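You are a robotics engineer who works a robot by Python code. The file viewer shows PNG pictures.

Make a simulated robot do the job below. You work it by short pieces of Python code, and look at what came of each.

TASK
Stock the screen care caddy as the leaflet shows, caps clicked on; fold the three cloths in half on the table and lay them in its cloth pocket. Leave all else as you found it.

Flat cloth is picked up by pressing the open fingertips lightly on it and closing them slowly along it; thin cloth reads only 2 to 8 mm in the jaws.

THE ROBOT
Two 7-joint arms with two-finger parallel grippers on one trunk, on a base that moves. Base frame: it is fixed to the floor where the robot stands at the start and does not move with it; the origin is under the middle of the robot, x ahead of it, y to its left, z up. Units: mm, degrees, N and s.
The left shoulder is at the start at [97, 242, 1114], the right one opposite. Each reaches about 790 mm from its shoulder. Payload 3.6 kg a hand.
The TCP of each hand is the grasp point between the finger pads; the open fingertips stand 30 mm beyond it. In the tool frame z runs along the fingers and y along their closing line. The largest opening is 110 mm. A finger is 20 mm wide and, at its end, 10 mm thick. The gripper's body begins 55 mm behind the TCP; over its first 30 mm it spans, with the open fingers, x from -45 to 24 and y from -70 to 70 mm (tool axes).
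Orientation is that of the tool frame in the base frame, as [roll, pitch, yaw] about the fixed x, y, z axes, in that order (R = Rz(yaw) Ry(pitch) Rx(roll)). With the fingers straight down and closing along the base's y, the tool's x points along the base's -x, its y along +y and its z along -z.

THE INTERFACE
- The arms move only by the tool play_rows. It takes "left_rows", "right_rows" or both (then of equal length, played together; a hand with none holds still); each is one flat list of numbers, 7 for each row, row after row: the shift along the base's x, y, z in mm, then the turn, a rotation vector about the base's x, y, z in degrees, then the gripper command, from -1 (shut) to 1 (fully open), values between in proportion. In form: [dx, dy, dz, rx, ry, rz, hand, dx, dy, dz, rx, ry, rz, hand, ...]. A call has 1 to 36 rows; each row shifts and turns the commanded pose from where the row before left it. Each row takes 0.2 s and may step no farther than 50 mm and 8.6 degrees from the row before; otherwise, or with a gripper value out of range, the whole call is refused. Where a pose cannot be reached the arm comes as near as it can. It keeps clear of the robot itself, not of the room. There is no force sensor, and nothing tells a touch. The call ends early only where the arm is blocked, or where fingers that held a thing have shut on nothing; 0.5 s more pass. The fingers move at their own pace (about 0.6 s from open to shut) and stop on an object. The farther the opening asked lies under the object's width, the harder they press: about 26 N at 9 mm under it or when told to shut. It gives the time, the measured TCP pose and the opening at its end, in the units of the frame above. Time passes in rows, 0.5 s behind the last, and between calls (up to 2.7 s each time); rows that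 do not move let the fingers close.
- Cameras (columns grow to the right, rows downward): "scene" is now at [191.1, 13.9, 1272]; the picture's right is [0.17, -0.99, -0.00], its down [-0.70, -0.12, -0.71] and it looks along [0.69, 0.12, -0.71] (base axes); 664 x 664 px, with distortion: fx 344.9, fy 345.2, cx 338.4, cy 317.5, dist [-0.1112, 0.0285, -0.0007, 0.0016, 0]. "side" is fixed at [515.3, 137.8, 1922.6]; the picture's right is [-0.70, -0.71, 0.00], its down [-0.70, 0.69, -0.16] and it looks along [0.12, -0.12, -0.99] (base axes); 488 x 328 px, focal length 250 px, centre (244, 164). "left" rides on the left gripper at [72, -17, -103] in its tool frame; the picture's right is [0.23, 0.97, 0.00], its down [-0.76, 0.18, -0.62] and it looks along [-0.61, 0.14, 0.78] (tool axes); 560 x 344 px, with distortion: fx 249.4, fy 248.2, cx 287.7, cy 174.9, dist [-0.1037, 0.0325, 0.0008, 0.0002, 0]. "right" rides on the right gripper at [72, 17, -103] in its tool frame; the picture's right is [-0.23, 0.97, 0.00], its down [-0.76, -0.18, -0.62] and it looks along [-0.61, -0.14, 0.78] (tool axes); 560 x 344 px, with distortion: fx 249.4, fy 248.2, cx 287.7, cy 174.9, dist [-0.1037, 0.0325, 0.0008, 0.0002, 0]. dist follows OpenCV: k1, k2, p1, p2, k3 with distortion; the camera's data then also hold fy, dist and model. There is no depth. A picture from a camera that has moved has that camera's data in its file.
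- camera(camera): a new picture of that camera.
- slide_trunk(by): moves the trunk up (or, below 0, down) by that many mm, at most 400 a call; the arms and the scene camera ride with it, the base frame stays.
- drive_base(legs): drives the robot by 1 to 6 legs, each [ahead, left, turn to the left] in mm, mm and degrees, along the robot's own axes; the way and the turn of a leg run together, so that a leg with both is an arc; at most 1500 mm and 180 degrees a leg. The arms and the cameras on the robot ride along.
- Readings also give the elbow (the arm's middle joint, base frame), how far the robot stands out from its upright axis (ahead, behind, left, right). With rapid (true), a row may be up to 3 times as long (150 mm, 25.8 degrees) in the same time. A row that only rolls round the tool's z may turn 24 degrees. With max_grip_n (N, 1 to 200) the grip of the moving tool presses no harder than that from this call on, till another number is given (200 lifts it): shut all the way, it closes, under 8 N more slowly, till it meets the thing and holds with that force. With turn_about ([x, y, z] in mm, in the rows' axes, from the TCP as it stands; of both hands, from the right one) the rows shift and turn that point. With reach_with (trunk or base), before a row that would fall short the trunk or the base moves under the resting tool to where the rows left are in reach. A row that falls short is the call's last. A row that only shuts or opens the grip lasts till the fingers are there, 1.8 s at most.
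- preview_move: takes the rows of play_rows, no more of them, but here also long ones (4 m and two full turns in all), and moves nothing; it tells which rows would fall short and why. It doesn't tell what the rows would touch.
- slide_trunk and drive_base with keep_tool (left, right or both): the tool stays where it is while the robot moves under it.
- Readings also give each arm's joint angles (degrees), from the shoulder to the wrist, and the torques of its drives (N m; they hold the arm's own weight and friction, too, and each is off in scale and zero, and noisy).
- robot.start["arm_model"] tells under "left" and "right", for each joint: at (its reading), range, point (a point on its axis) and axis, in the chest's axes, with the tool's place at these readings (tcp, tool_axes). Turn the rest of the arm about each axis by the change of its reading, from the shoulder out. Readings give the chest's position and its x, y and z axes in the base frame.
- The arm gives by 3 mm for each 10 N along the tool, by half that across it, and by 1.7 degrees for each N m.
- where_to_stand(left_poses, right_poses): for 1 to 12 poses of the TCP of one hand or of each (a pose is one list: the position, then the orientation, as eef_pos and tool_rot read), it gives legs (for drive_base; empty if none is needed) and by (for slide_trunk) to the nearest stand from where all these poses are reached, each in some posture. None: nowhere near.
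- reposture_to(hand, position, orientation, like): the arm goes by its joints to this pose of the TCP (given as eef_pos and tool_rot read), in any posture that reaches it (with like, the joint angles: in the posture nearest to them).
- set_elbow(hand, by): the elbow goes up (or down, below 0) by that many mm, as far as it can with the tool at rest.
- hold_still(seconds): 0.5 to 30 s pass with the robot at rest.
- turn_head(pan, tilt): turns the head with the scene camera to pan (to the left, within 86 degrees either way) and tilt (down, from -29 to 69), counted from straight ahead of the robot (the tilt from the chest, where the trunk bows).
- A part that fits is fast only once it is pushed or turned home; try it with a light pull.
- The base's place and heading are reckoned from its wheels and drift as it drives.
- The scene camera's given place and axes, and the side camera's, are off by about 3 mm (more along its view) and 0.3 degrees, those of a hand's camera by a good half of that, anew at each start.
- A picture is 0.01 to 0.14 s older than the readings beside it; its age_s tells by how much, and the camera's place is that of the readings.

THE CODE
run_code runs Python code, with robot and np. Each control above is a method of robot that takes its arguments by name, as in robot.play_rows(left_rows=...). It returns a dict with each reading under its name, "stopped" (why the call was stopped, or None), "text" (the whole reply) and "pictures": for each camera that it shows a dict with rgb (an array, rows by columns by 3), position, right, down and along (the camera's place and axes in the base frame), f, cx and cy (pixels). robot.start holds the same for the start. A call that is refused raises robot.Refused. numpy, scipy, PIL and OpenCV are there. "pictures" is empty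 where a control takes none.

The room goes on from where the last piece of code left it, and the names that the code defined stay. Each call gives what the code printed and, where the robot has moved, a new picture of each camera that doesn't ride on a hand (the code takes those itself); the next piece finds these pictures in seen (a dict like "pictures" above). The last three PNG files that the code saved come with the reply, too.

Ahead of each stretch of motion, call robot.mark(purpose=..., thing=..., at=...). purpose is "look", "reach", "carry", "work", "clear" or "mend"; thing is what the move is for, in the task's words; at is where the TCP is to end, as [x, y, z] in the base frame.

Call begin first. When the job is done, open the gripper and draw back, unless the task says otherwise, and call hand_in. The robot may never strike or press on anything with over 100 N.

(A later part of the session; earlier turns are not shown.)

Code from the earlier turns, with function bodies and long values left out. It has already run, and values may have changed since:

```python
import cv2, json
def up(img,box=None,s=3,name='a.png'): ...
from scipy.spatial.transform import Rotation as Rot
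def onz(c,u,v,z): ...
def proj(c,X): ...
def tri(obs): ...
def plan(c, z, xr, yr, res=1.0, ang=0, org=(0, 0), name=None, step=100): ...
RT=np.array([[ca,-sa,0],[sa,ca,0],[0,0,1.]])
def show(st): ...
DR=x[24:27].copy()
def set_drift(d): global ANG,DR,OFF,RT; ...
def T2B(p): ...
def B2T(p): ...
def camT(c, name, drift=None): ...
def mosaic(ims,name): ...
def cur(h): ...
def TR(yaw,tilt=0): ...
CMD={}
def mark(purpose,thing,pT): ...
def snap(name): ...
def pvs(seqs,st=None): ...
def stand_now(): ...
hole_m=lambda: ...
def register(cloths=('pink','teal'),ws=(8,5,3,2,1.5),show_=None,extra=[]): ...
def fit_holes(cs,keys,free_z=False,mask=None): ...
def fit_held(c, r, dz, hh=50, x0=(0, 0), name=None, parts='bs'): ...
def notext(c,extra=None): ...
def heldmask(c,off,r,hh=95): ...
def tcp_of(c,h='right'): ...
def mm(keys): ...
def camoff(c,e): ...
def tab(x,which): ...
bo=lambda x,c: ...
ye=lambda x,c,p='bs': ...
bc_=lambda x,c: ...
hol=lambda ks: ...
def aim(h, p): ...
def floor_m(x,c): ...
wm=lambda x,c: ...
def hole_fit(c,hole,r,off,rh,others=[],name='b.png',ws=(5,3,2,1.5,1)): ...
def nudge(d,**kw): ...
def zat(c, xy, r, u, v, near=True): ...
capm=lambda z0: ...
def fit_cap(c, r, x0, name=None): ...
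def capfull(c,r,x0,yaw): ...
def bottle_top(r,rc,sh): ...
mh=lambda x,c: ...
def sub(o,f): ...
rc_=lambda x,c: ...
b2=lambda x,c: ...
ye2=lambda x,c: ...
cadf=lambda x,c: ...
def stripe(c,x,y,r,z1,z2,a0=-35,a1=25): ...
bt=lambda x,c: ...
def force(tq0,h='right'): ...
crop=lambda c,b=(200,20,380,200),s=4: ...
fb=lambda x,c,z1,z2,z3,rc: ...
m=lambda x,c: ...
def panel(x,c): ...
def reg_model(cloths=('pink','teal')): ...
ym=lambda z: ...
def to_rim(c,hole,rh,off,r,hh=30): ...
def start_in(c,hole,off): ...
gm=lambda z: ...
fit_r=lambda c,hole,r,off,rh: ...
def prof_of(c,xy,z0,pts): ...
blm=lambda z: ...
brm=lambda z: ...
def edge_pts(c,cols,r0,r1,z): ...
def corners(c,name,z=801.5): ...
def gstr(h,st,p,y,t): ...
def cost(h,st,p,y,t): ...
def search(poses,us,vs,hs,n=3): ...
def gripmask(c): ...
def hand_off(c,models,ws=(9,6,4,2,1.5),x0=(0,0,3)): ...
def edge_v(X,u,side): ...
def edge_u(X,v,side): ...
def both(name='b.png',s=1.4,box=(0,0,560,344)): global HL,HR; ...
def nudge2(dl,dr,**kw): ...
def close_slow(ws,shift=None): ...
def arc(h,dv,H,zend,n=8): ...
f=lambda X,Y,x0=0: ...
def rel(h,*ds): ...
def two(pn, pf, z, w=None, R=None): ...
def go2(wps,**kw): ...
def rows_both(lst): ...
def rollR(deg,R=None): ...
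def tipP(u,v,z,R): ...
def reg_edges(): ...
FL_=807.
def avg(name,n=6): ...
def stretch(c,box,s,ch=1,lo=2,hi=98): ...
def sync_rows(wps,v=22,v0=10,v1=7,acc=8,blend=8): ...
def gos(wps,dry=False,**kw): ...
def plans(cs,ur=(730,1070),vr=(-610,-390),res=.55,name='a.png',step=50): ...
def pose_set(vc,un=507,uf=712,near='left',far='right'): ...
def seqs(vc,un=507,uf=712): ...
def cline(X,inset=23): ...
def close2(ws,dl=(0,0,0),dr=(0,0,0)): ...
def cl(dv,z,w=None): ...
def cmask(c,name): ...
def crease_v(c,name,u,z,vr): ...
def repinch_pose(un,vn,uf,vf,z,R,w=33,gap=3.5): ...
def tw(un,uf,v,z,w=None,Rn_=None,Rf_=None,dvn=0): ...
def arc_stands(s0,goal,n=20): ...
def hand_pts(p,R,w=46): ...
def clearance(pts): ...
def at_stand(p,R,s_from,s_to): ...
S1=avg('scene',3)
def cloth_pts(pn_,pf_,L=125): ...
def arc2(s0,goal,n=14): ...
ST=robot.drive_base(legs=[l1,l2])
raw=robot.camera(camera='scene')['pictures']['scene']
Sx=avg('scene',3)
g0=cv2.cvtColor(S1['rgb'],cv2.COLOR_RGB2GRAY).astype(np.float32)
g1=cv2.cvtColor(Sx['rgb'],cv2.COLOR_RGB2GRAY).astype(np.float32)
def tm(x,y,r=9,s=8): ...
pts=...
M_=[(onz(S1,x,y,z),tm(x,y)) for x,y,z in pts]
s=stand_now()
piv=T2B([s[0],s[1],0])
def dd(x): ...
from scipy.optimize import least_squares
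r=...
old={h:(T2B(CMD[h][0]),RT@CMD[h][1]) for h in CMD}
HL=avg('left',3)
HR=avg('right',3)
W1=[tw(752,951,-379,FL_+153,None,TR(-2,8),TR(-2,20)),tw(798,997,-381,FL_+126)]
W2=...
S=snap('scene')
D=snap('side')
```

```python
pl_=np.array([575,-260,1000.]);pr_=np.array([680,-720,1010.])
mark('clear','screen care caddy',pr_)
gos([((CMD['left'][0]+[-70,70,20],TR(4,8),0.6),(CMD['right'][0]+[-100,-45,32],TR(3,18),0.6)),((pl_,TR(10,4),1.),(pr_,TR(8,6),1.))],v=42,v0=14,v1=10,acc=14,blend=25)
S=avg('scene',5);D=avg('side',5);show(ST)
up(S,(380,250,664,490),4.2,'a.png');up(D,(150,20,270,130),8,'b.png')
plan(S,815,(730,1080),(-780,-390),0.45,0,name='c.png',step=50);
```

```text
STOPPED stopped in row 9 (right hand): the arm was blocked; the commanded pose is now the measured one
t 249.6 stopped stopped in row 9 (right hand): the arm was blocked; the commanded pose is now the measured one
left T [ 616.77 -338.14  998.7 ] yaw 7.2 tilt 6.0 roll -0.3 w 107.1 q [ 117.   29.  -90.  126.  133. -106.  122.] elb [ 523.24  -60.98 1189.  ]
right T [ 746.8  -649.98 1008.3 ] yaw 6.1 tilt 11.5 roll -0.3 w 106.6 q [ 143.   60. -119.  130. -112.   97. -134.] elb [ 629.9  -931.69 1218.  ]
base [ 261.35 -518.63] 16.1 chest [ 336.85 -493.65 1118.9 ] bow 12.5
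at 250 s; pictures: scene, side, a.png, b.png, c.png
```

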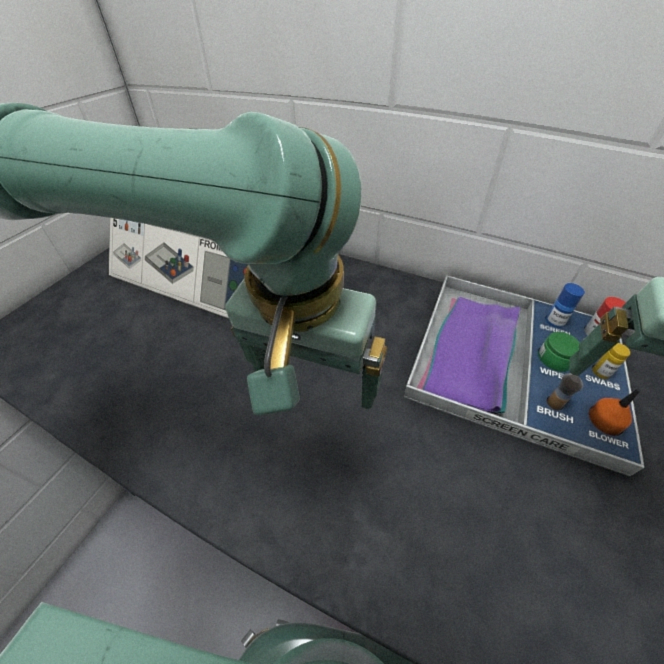

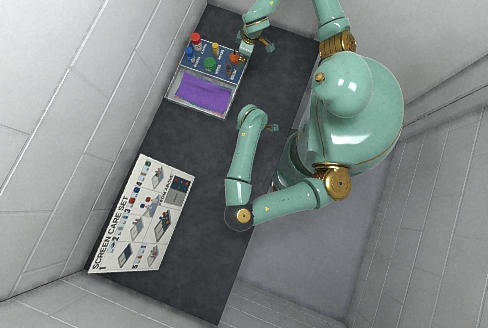

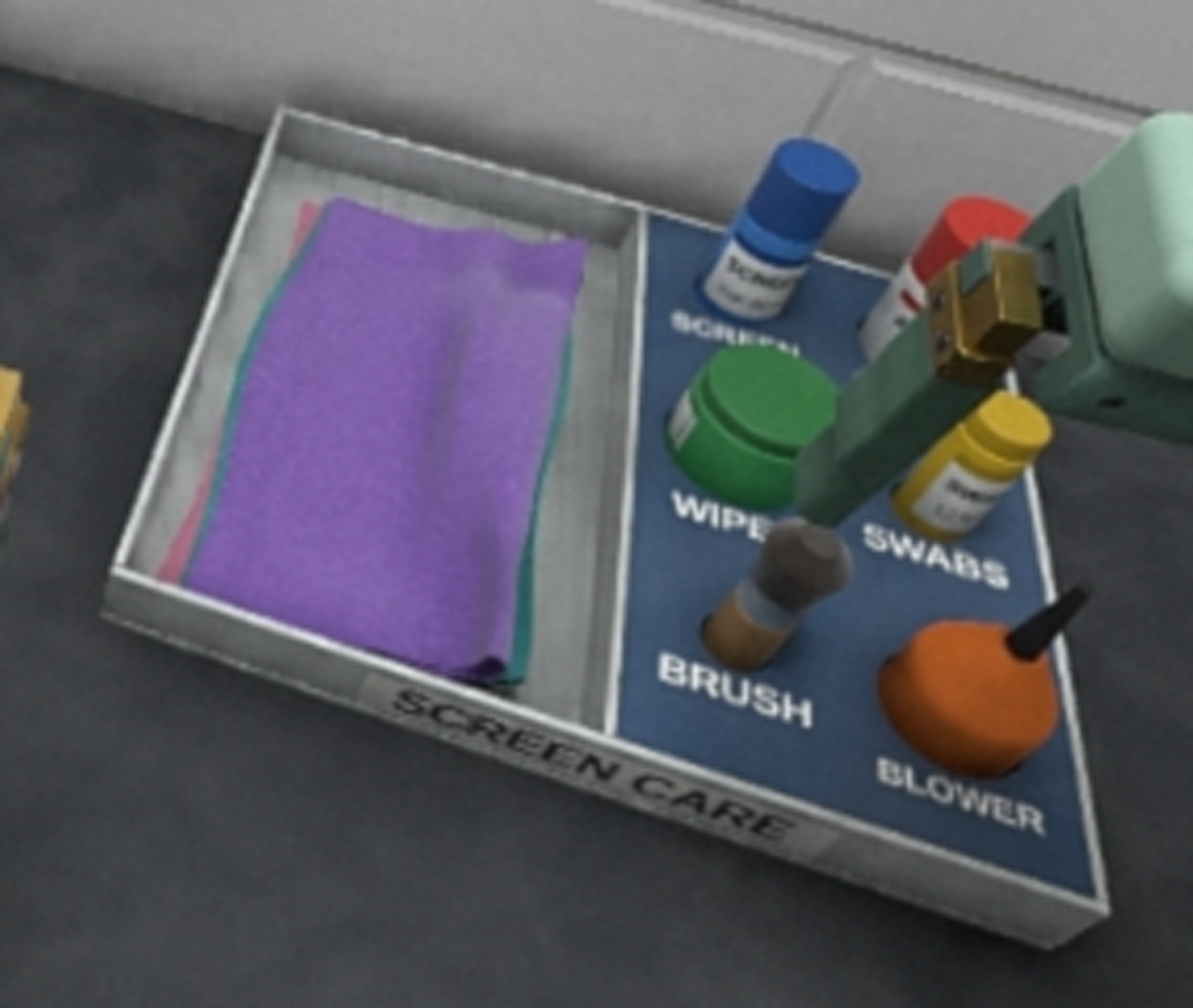

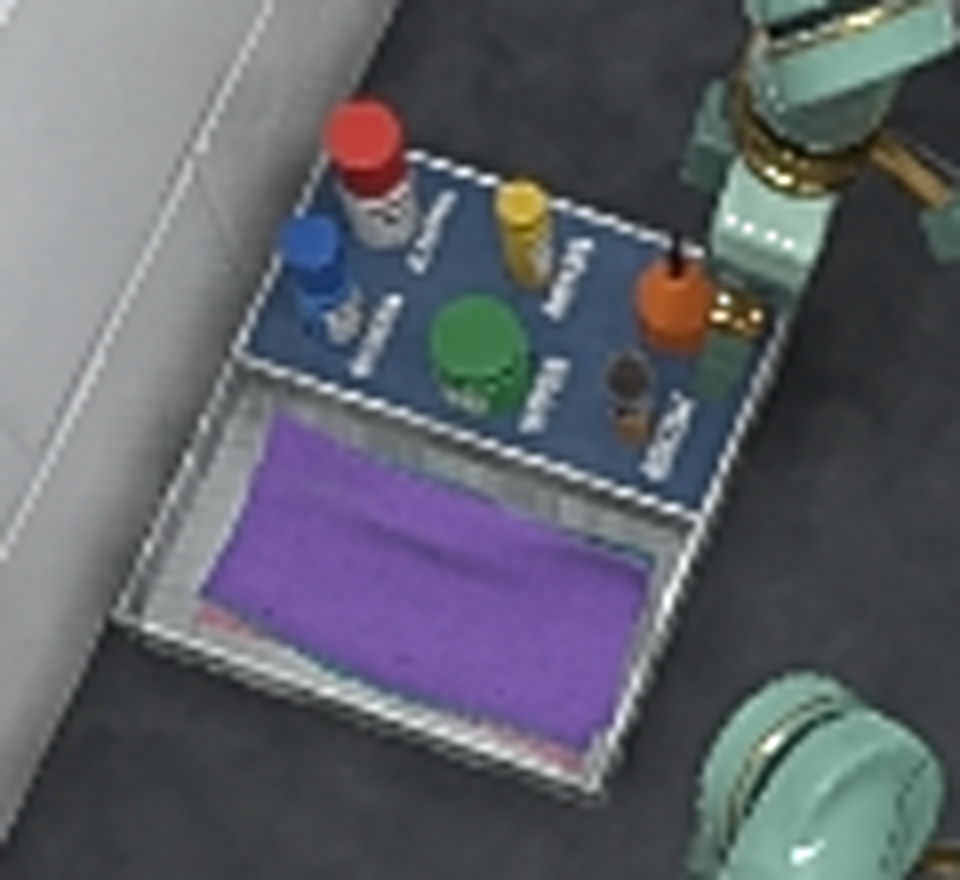

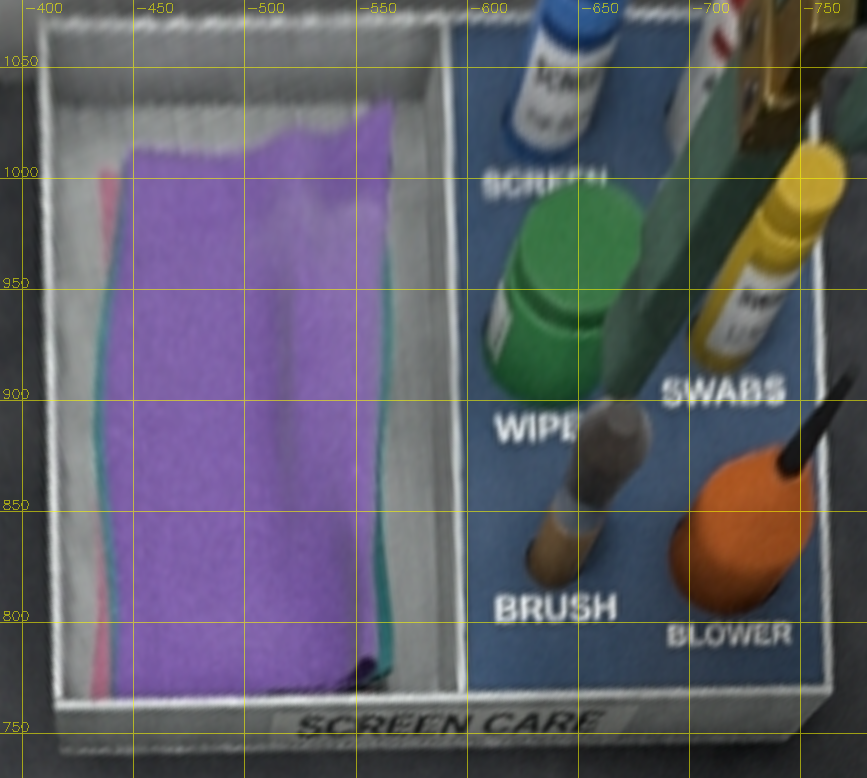

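```python
print(ST['text'][:1800])
s=stand_now()
for p in[(747,-650,1008),(730,-580,1010),(715,-540,1010),(700,-520,1010)]: print(p,gstr('right',s,p,6,11))
up(D,(180,0,400,110),5,'a.png')
```

```text
t: 249.6
left_eef_pos: [707.8, -67.0, 998.7]
left_tool_rot: [-179.7, 6.0, -149.9]
left_width: 107.1
left_joint angles: [117.4, 28.9, -89.9, 125.7, 132.7, -106.5, 122.1]
left_joint torques: [12.59, -1.68, 5.12, -1.08, 0.15, -0.19, 0.12]
left_elbow: [514.1, 152.2, 1189.0]
right_eef_pos: [948.6, -304.0, 1008.3]
right_tool_rot: [-179.7, 11.5, -151.0]
right_width: 106.6
right_joint angles: [142.6, 60.3, -118.9, 130.2, -111.6, 96.6, -134.3]
right_joint torques: [9.53, -3.4, 5.59, -1.88, 0.04, -0.1, 0.01]
right_elbow: [950.1, -609.0, 1218.0]
left joints allow a turn about the tool's z of: [330.0, -110.0]
right joints allow a turn about the tool's z of: [340.0, -40.0]
trunk travel left (down, up): [-232.0, 531.0]
robot x, y, heading: [450.2, -371.2, 38.9]
stands out: [470.0, 310.0, 420.0, 570.0]
chest position: [510.1, -318.9, 1118.9]
chest axes: [[0.7638, 0.6083, -0.2158], [-0.6231, 0.7821, -0.0008], [0.1683, 0.135, 0.9764]]
head pan, tilt: [9.9, 45.1]
stopped in row 9 (right hand): the arm was blocked; the commanded pose is now the measured one
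(747, -650, 1008) r d309 ab58 bend93 E(646,-933)
(730, -580, 1010) r d317 ab44 bend96 E(692,-871)
(715, -540, 1010) r d324 ab36 bend97 E(711,-829)
(700, -520, 1010) r d324 ab31 bend98 E(719,-805)
at 250 s; pictures: a.png
```

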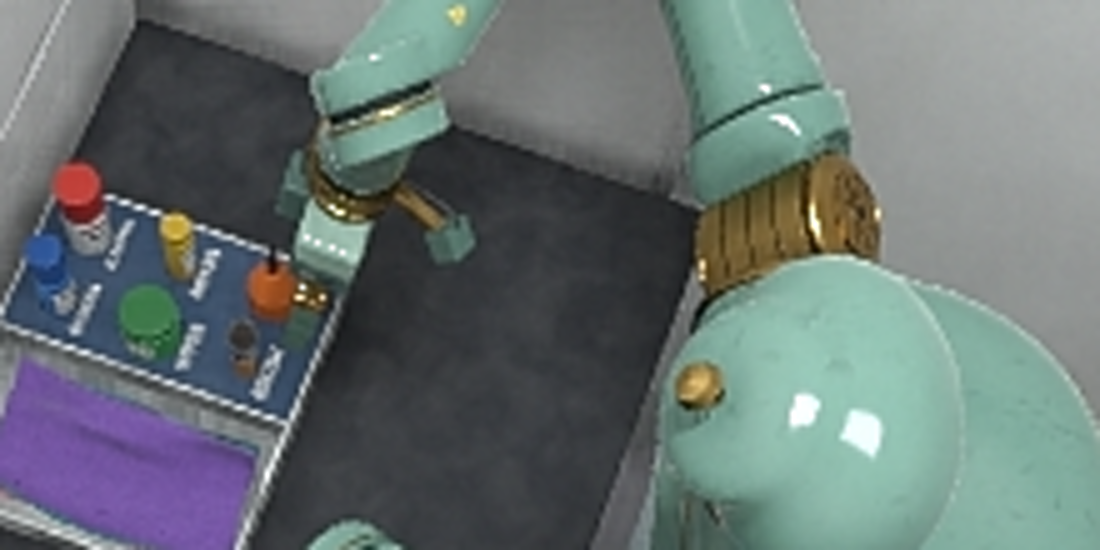

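```python
pl_=np.array([590,-270,1000.]);pr_=np.array([690,-535,1010.])
for f_ in(.25,.5,.75,1): print(gstr('right',s,CMD['right'][0]+(pr_-CMD['right'][0])*f_,6,11),gstr('left',s,CMD['left'][0]+(pl_-CMD['left'][0])*f_,7,6))
mark('mend','screen care caddy',pr_)
gos([((pl_,None,1.),(pr_,None,1.))],v=24,v0=9,v1=8,acc=8)
show(ST)
S=avg('scene',5);D=avg('side',5);HR=avg('right',3)
up(S,None,1.5,'a.png');up(D,(60,0,340,328),3.2,'b.png');up(HR,None,2.4,'c.png')
```

```text
r d303 ab53 bend94 E(666,-910) l d317 ab27 bend96 E(518,-46)
r d301 ab47 bend96 E(684,-883) l d307 ab30 bend95 E(503,-31)
r d303 ab40 bend97 E(701,-853) l d299 ab34 bend95 E(487,-17)
r d307 ab34 bend98 E(714,-819) l d291 ab38 bend95 E(470,-3)
left 8 rows; at [ 590.58 -271.47  999.8 ] err [ 0.58 -1.47 -0.2 ] rot err [-0.01  0.1   0.  ] w 110.0 q [ 117.   44.  -89.  134.  135. -109.  116.] elb [ 465.   -4. 1176.]
right 8 rows; at [ 690.61 -535.75 1009.3 ] err [ 0.61 -0.75 -0.7 ] rot err [ 0.19  0.02 -0.16] w 109.6 q [ 136.   38. -107.  130. -107.   94. -110.] elb [ 685. -822. 1250.]
t 251.8 stopped None
left T [ 590.58 -271.47  999.8 ] yaw 7.2 tilt 5.9 roll -0.3 w 110.0 q [ 117.   44.  -89.  134.  135. -109.  116.] elb [ 464.56   -3.96 1175.9 ]
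right T [ 690.61 -535.75 1009.3 ] yaw 6.0 tilt 11.5 roll -0.1 w 109.6 q [ 136.   38. -107.  130. -107.   94. -110.] elb [ 684.71 -821.53 1250.1 ]
base [ 261.41 -518.76] 16.2 chest [ 337.65 -494.32 1117.1 ] bow 12.6
at 252 s; pictures: scene, side, a.png, b.png, c.png
```

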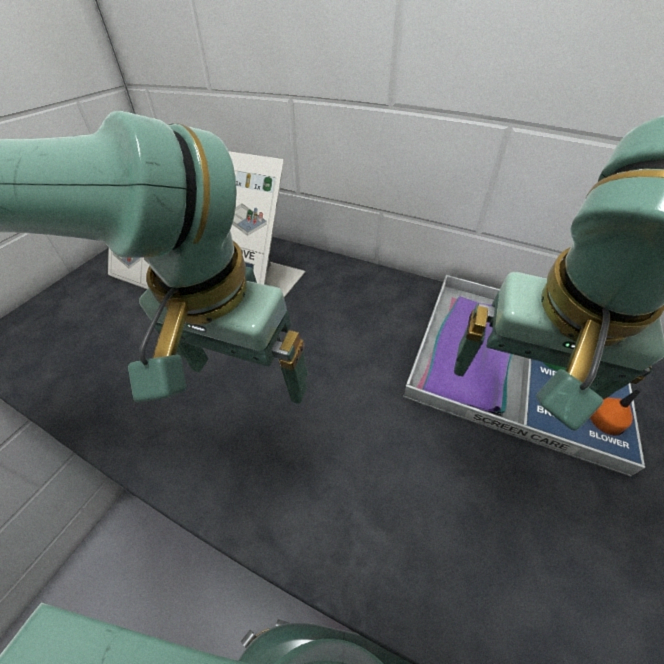

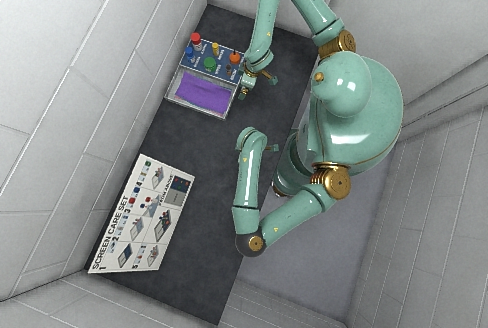

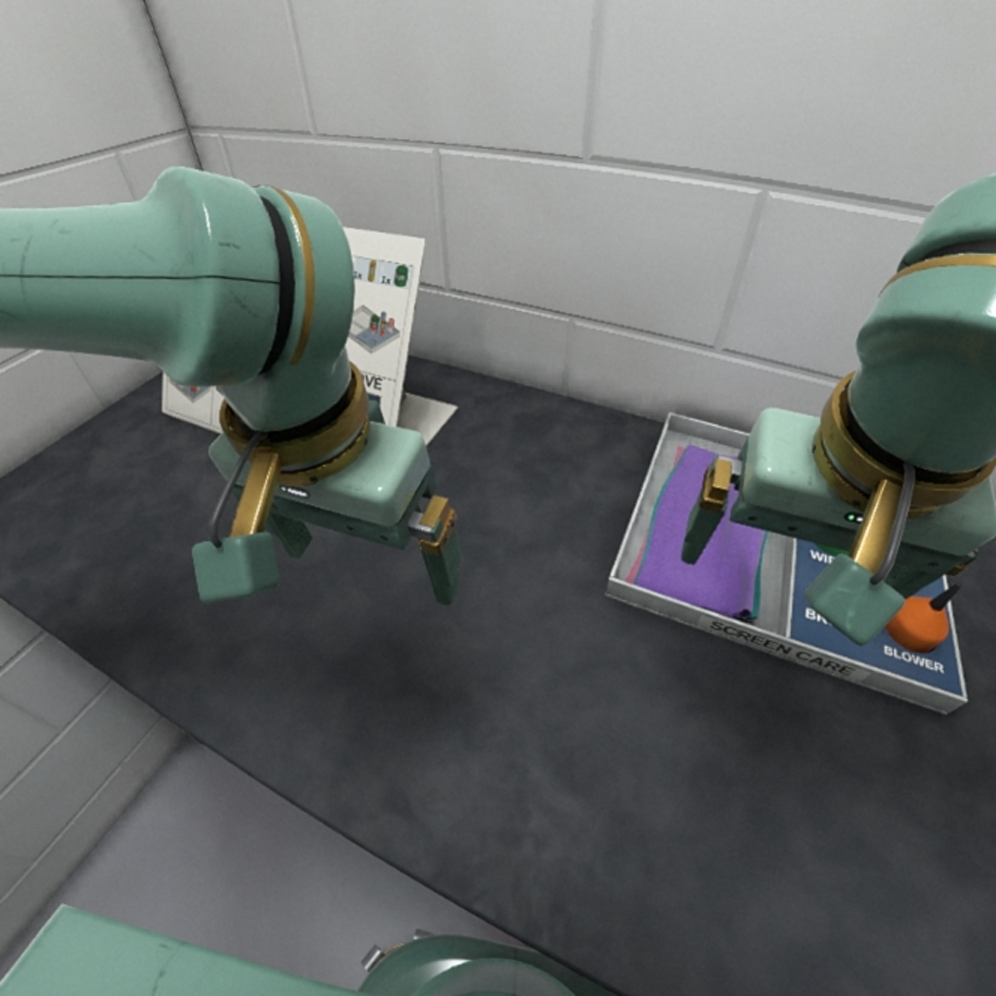

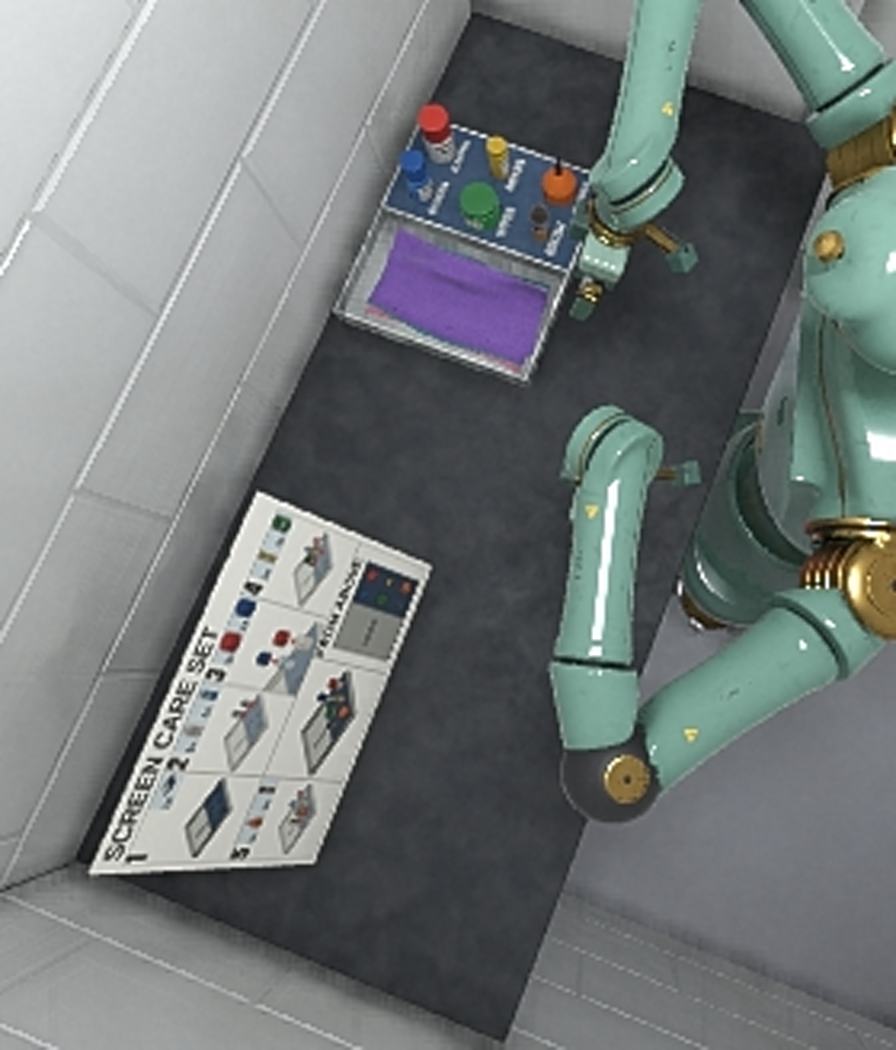

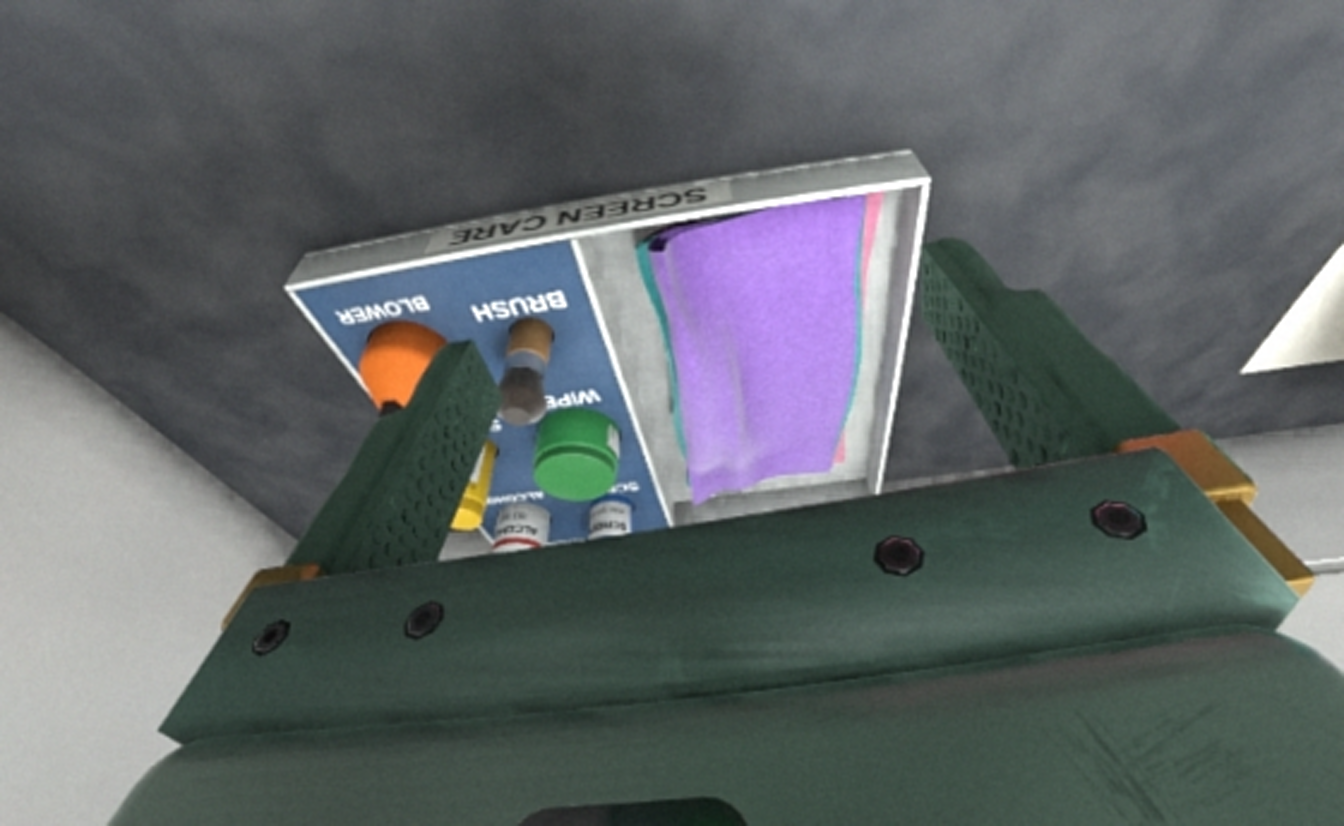

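```python
D0=robot.start['pictures']['side']['rgb']
mosaic([crop({'rgb':D0},(70,0,330,328),2.8),crop(D,(70,0,330,328),2.8)],'a.png')
g0=cv2.cvtColor(D0,cv2.COLOR_RGB2GRAY).astype(np.float32);g1=cv2.cvtColor(D['rgb'],cv2.COLOR_RGB2GRAY).astype(np.float32)
for n,(x,y) in dict(leaflet1=(142,157),leaflet2=(191,178),leaflet3=(92,270),caddy1=(166,98),caddy2=(224,118)).items():
    a_=tm(x,y,6,5);print(n,np.round([a_[0]-x,a_[1]-y,a_[2]],2))
```

```text
leaflet1 [ 0.04 -0.01  1.  ]
leaflet2 [0.   0.01 1.  ]
leaflet3 [-0.04 -0.    1.  ]
caddy1 [-0.    0.09  0.96]
caddy2 [0.06 0.28 0.73]
at 252 s; pictures: a.png
```

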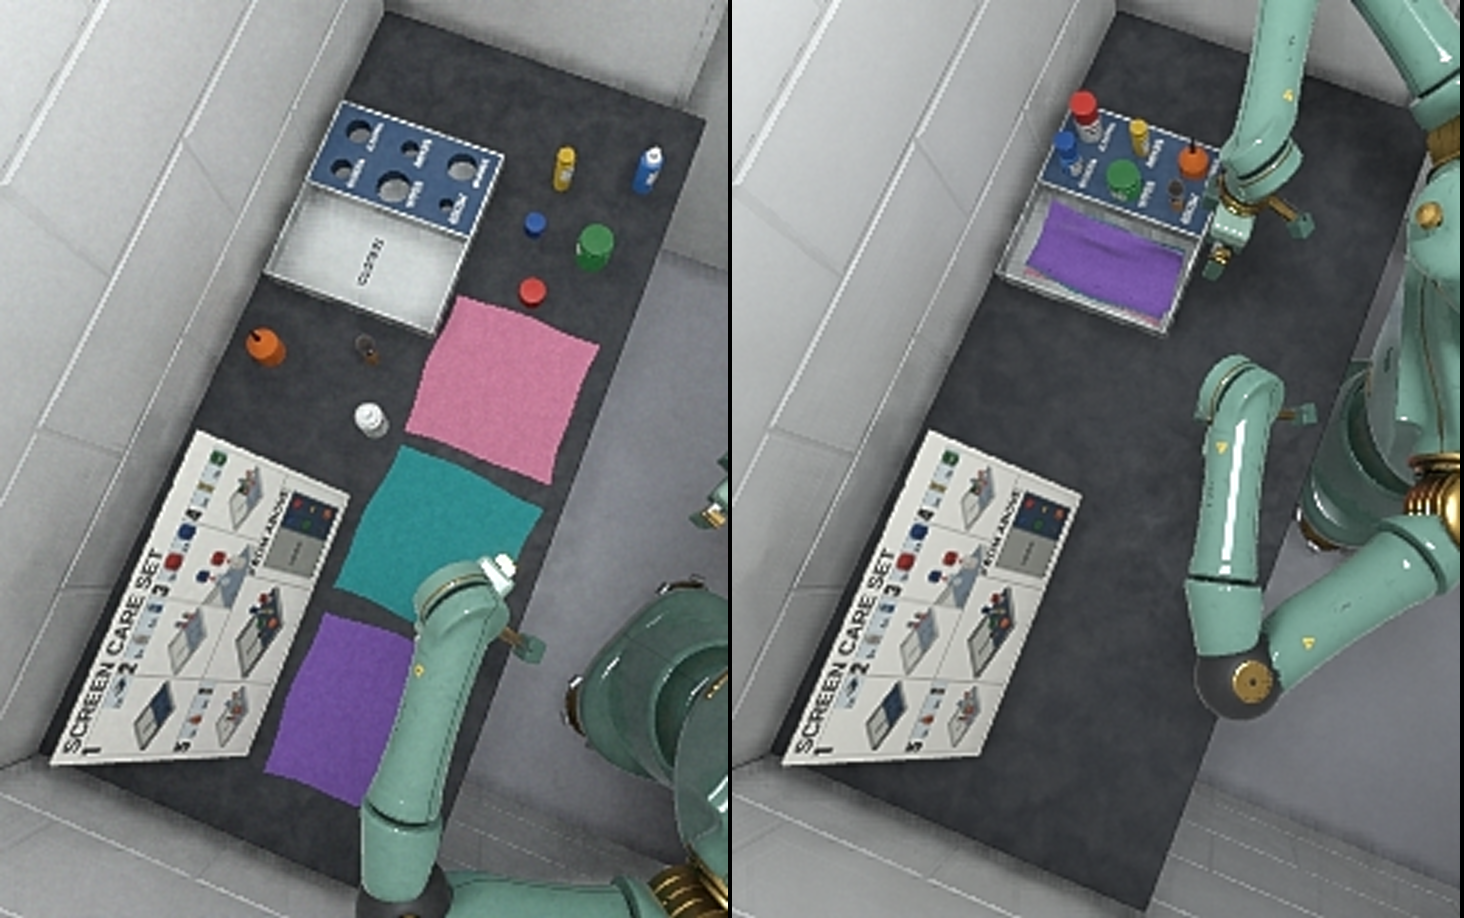

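Request:
hand_in()

```text
Handed in.
```

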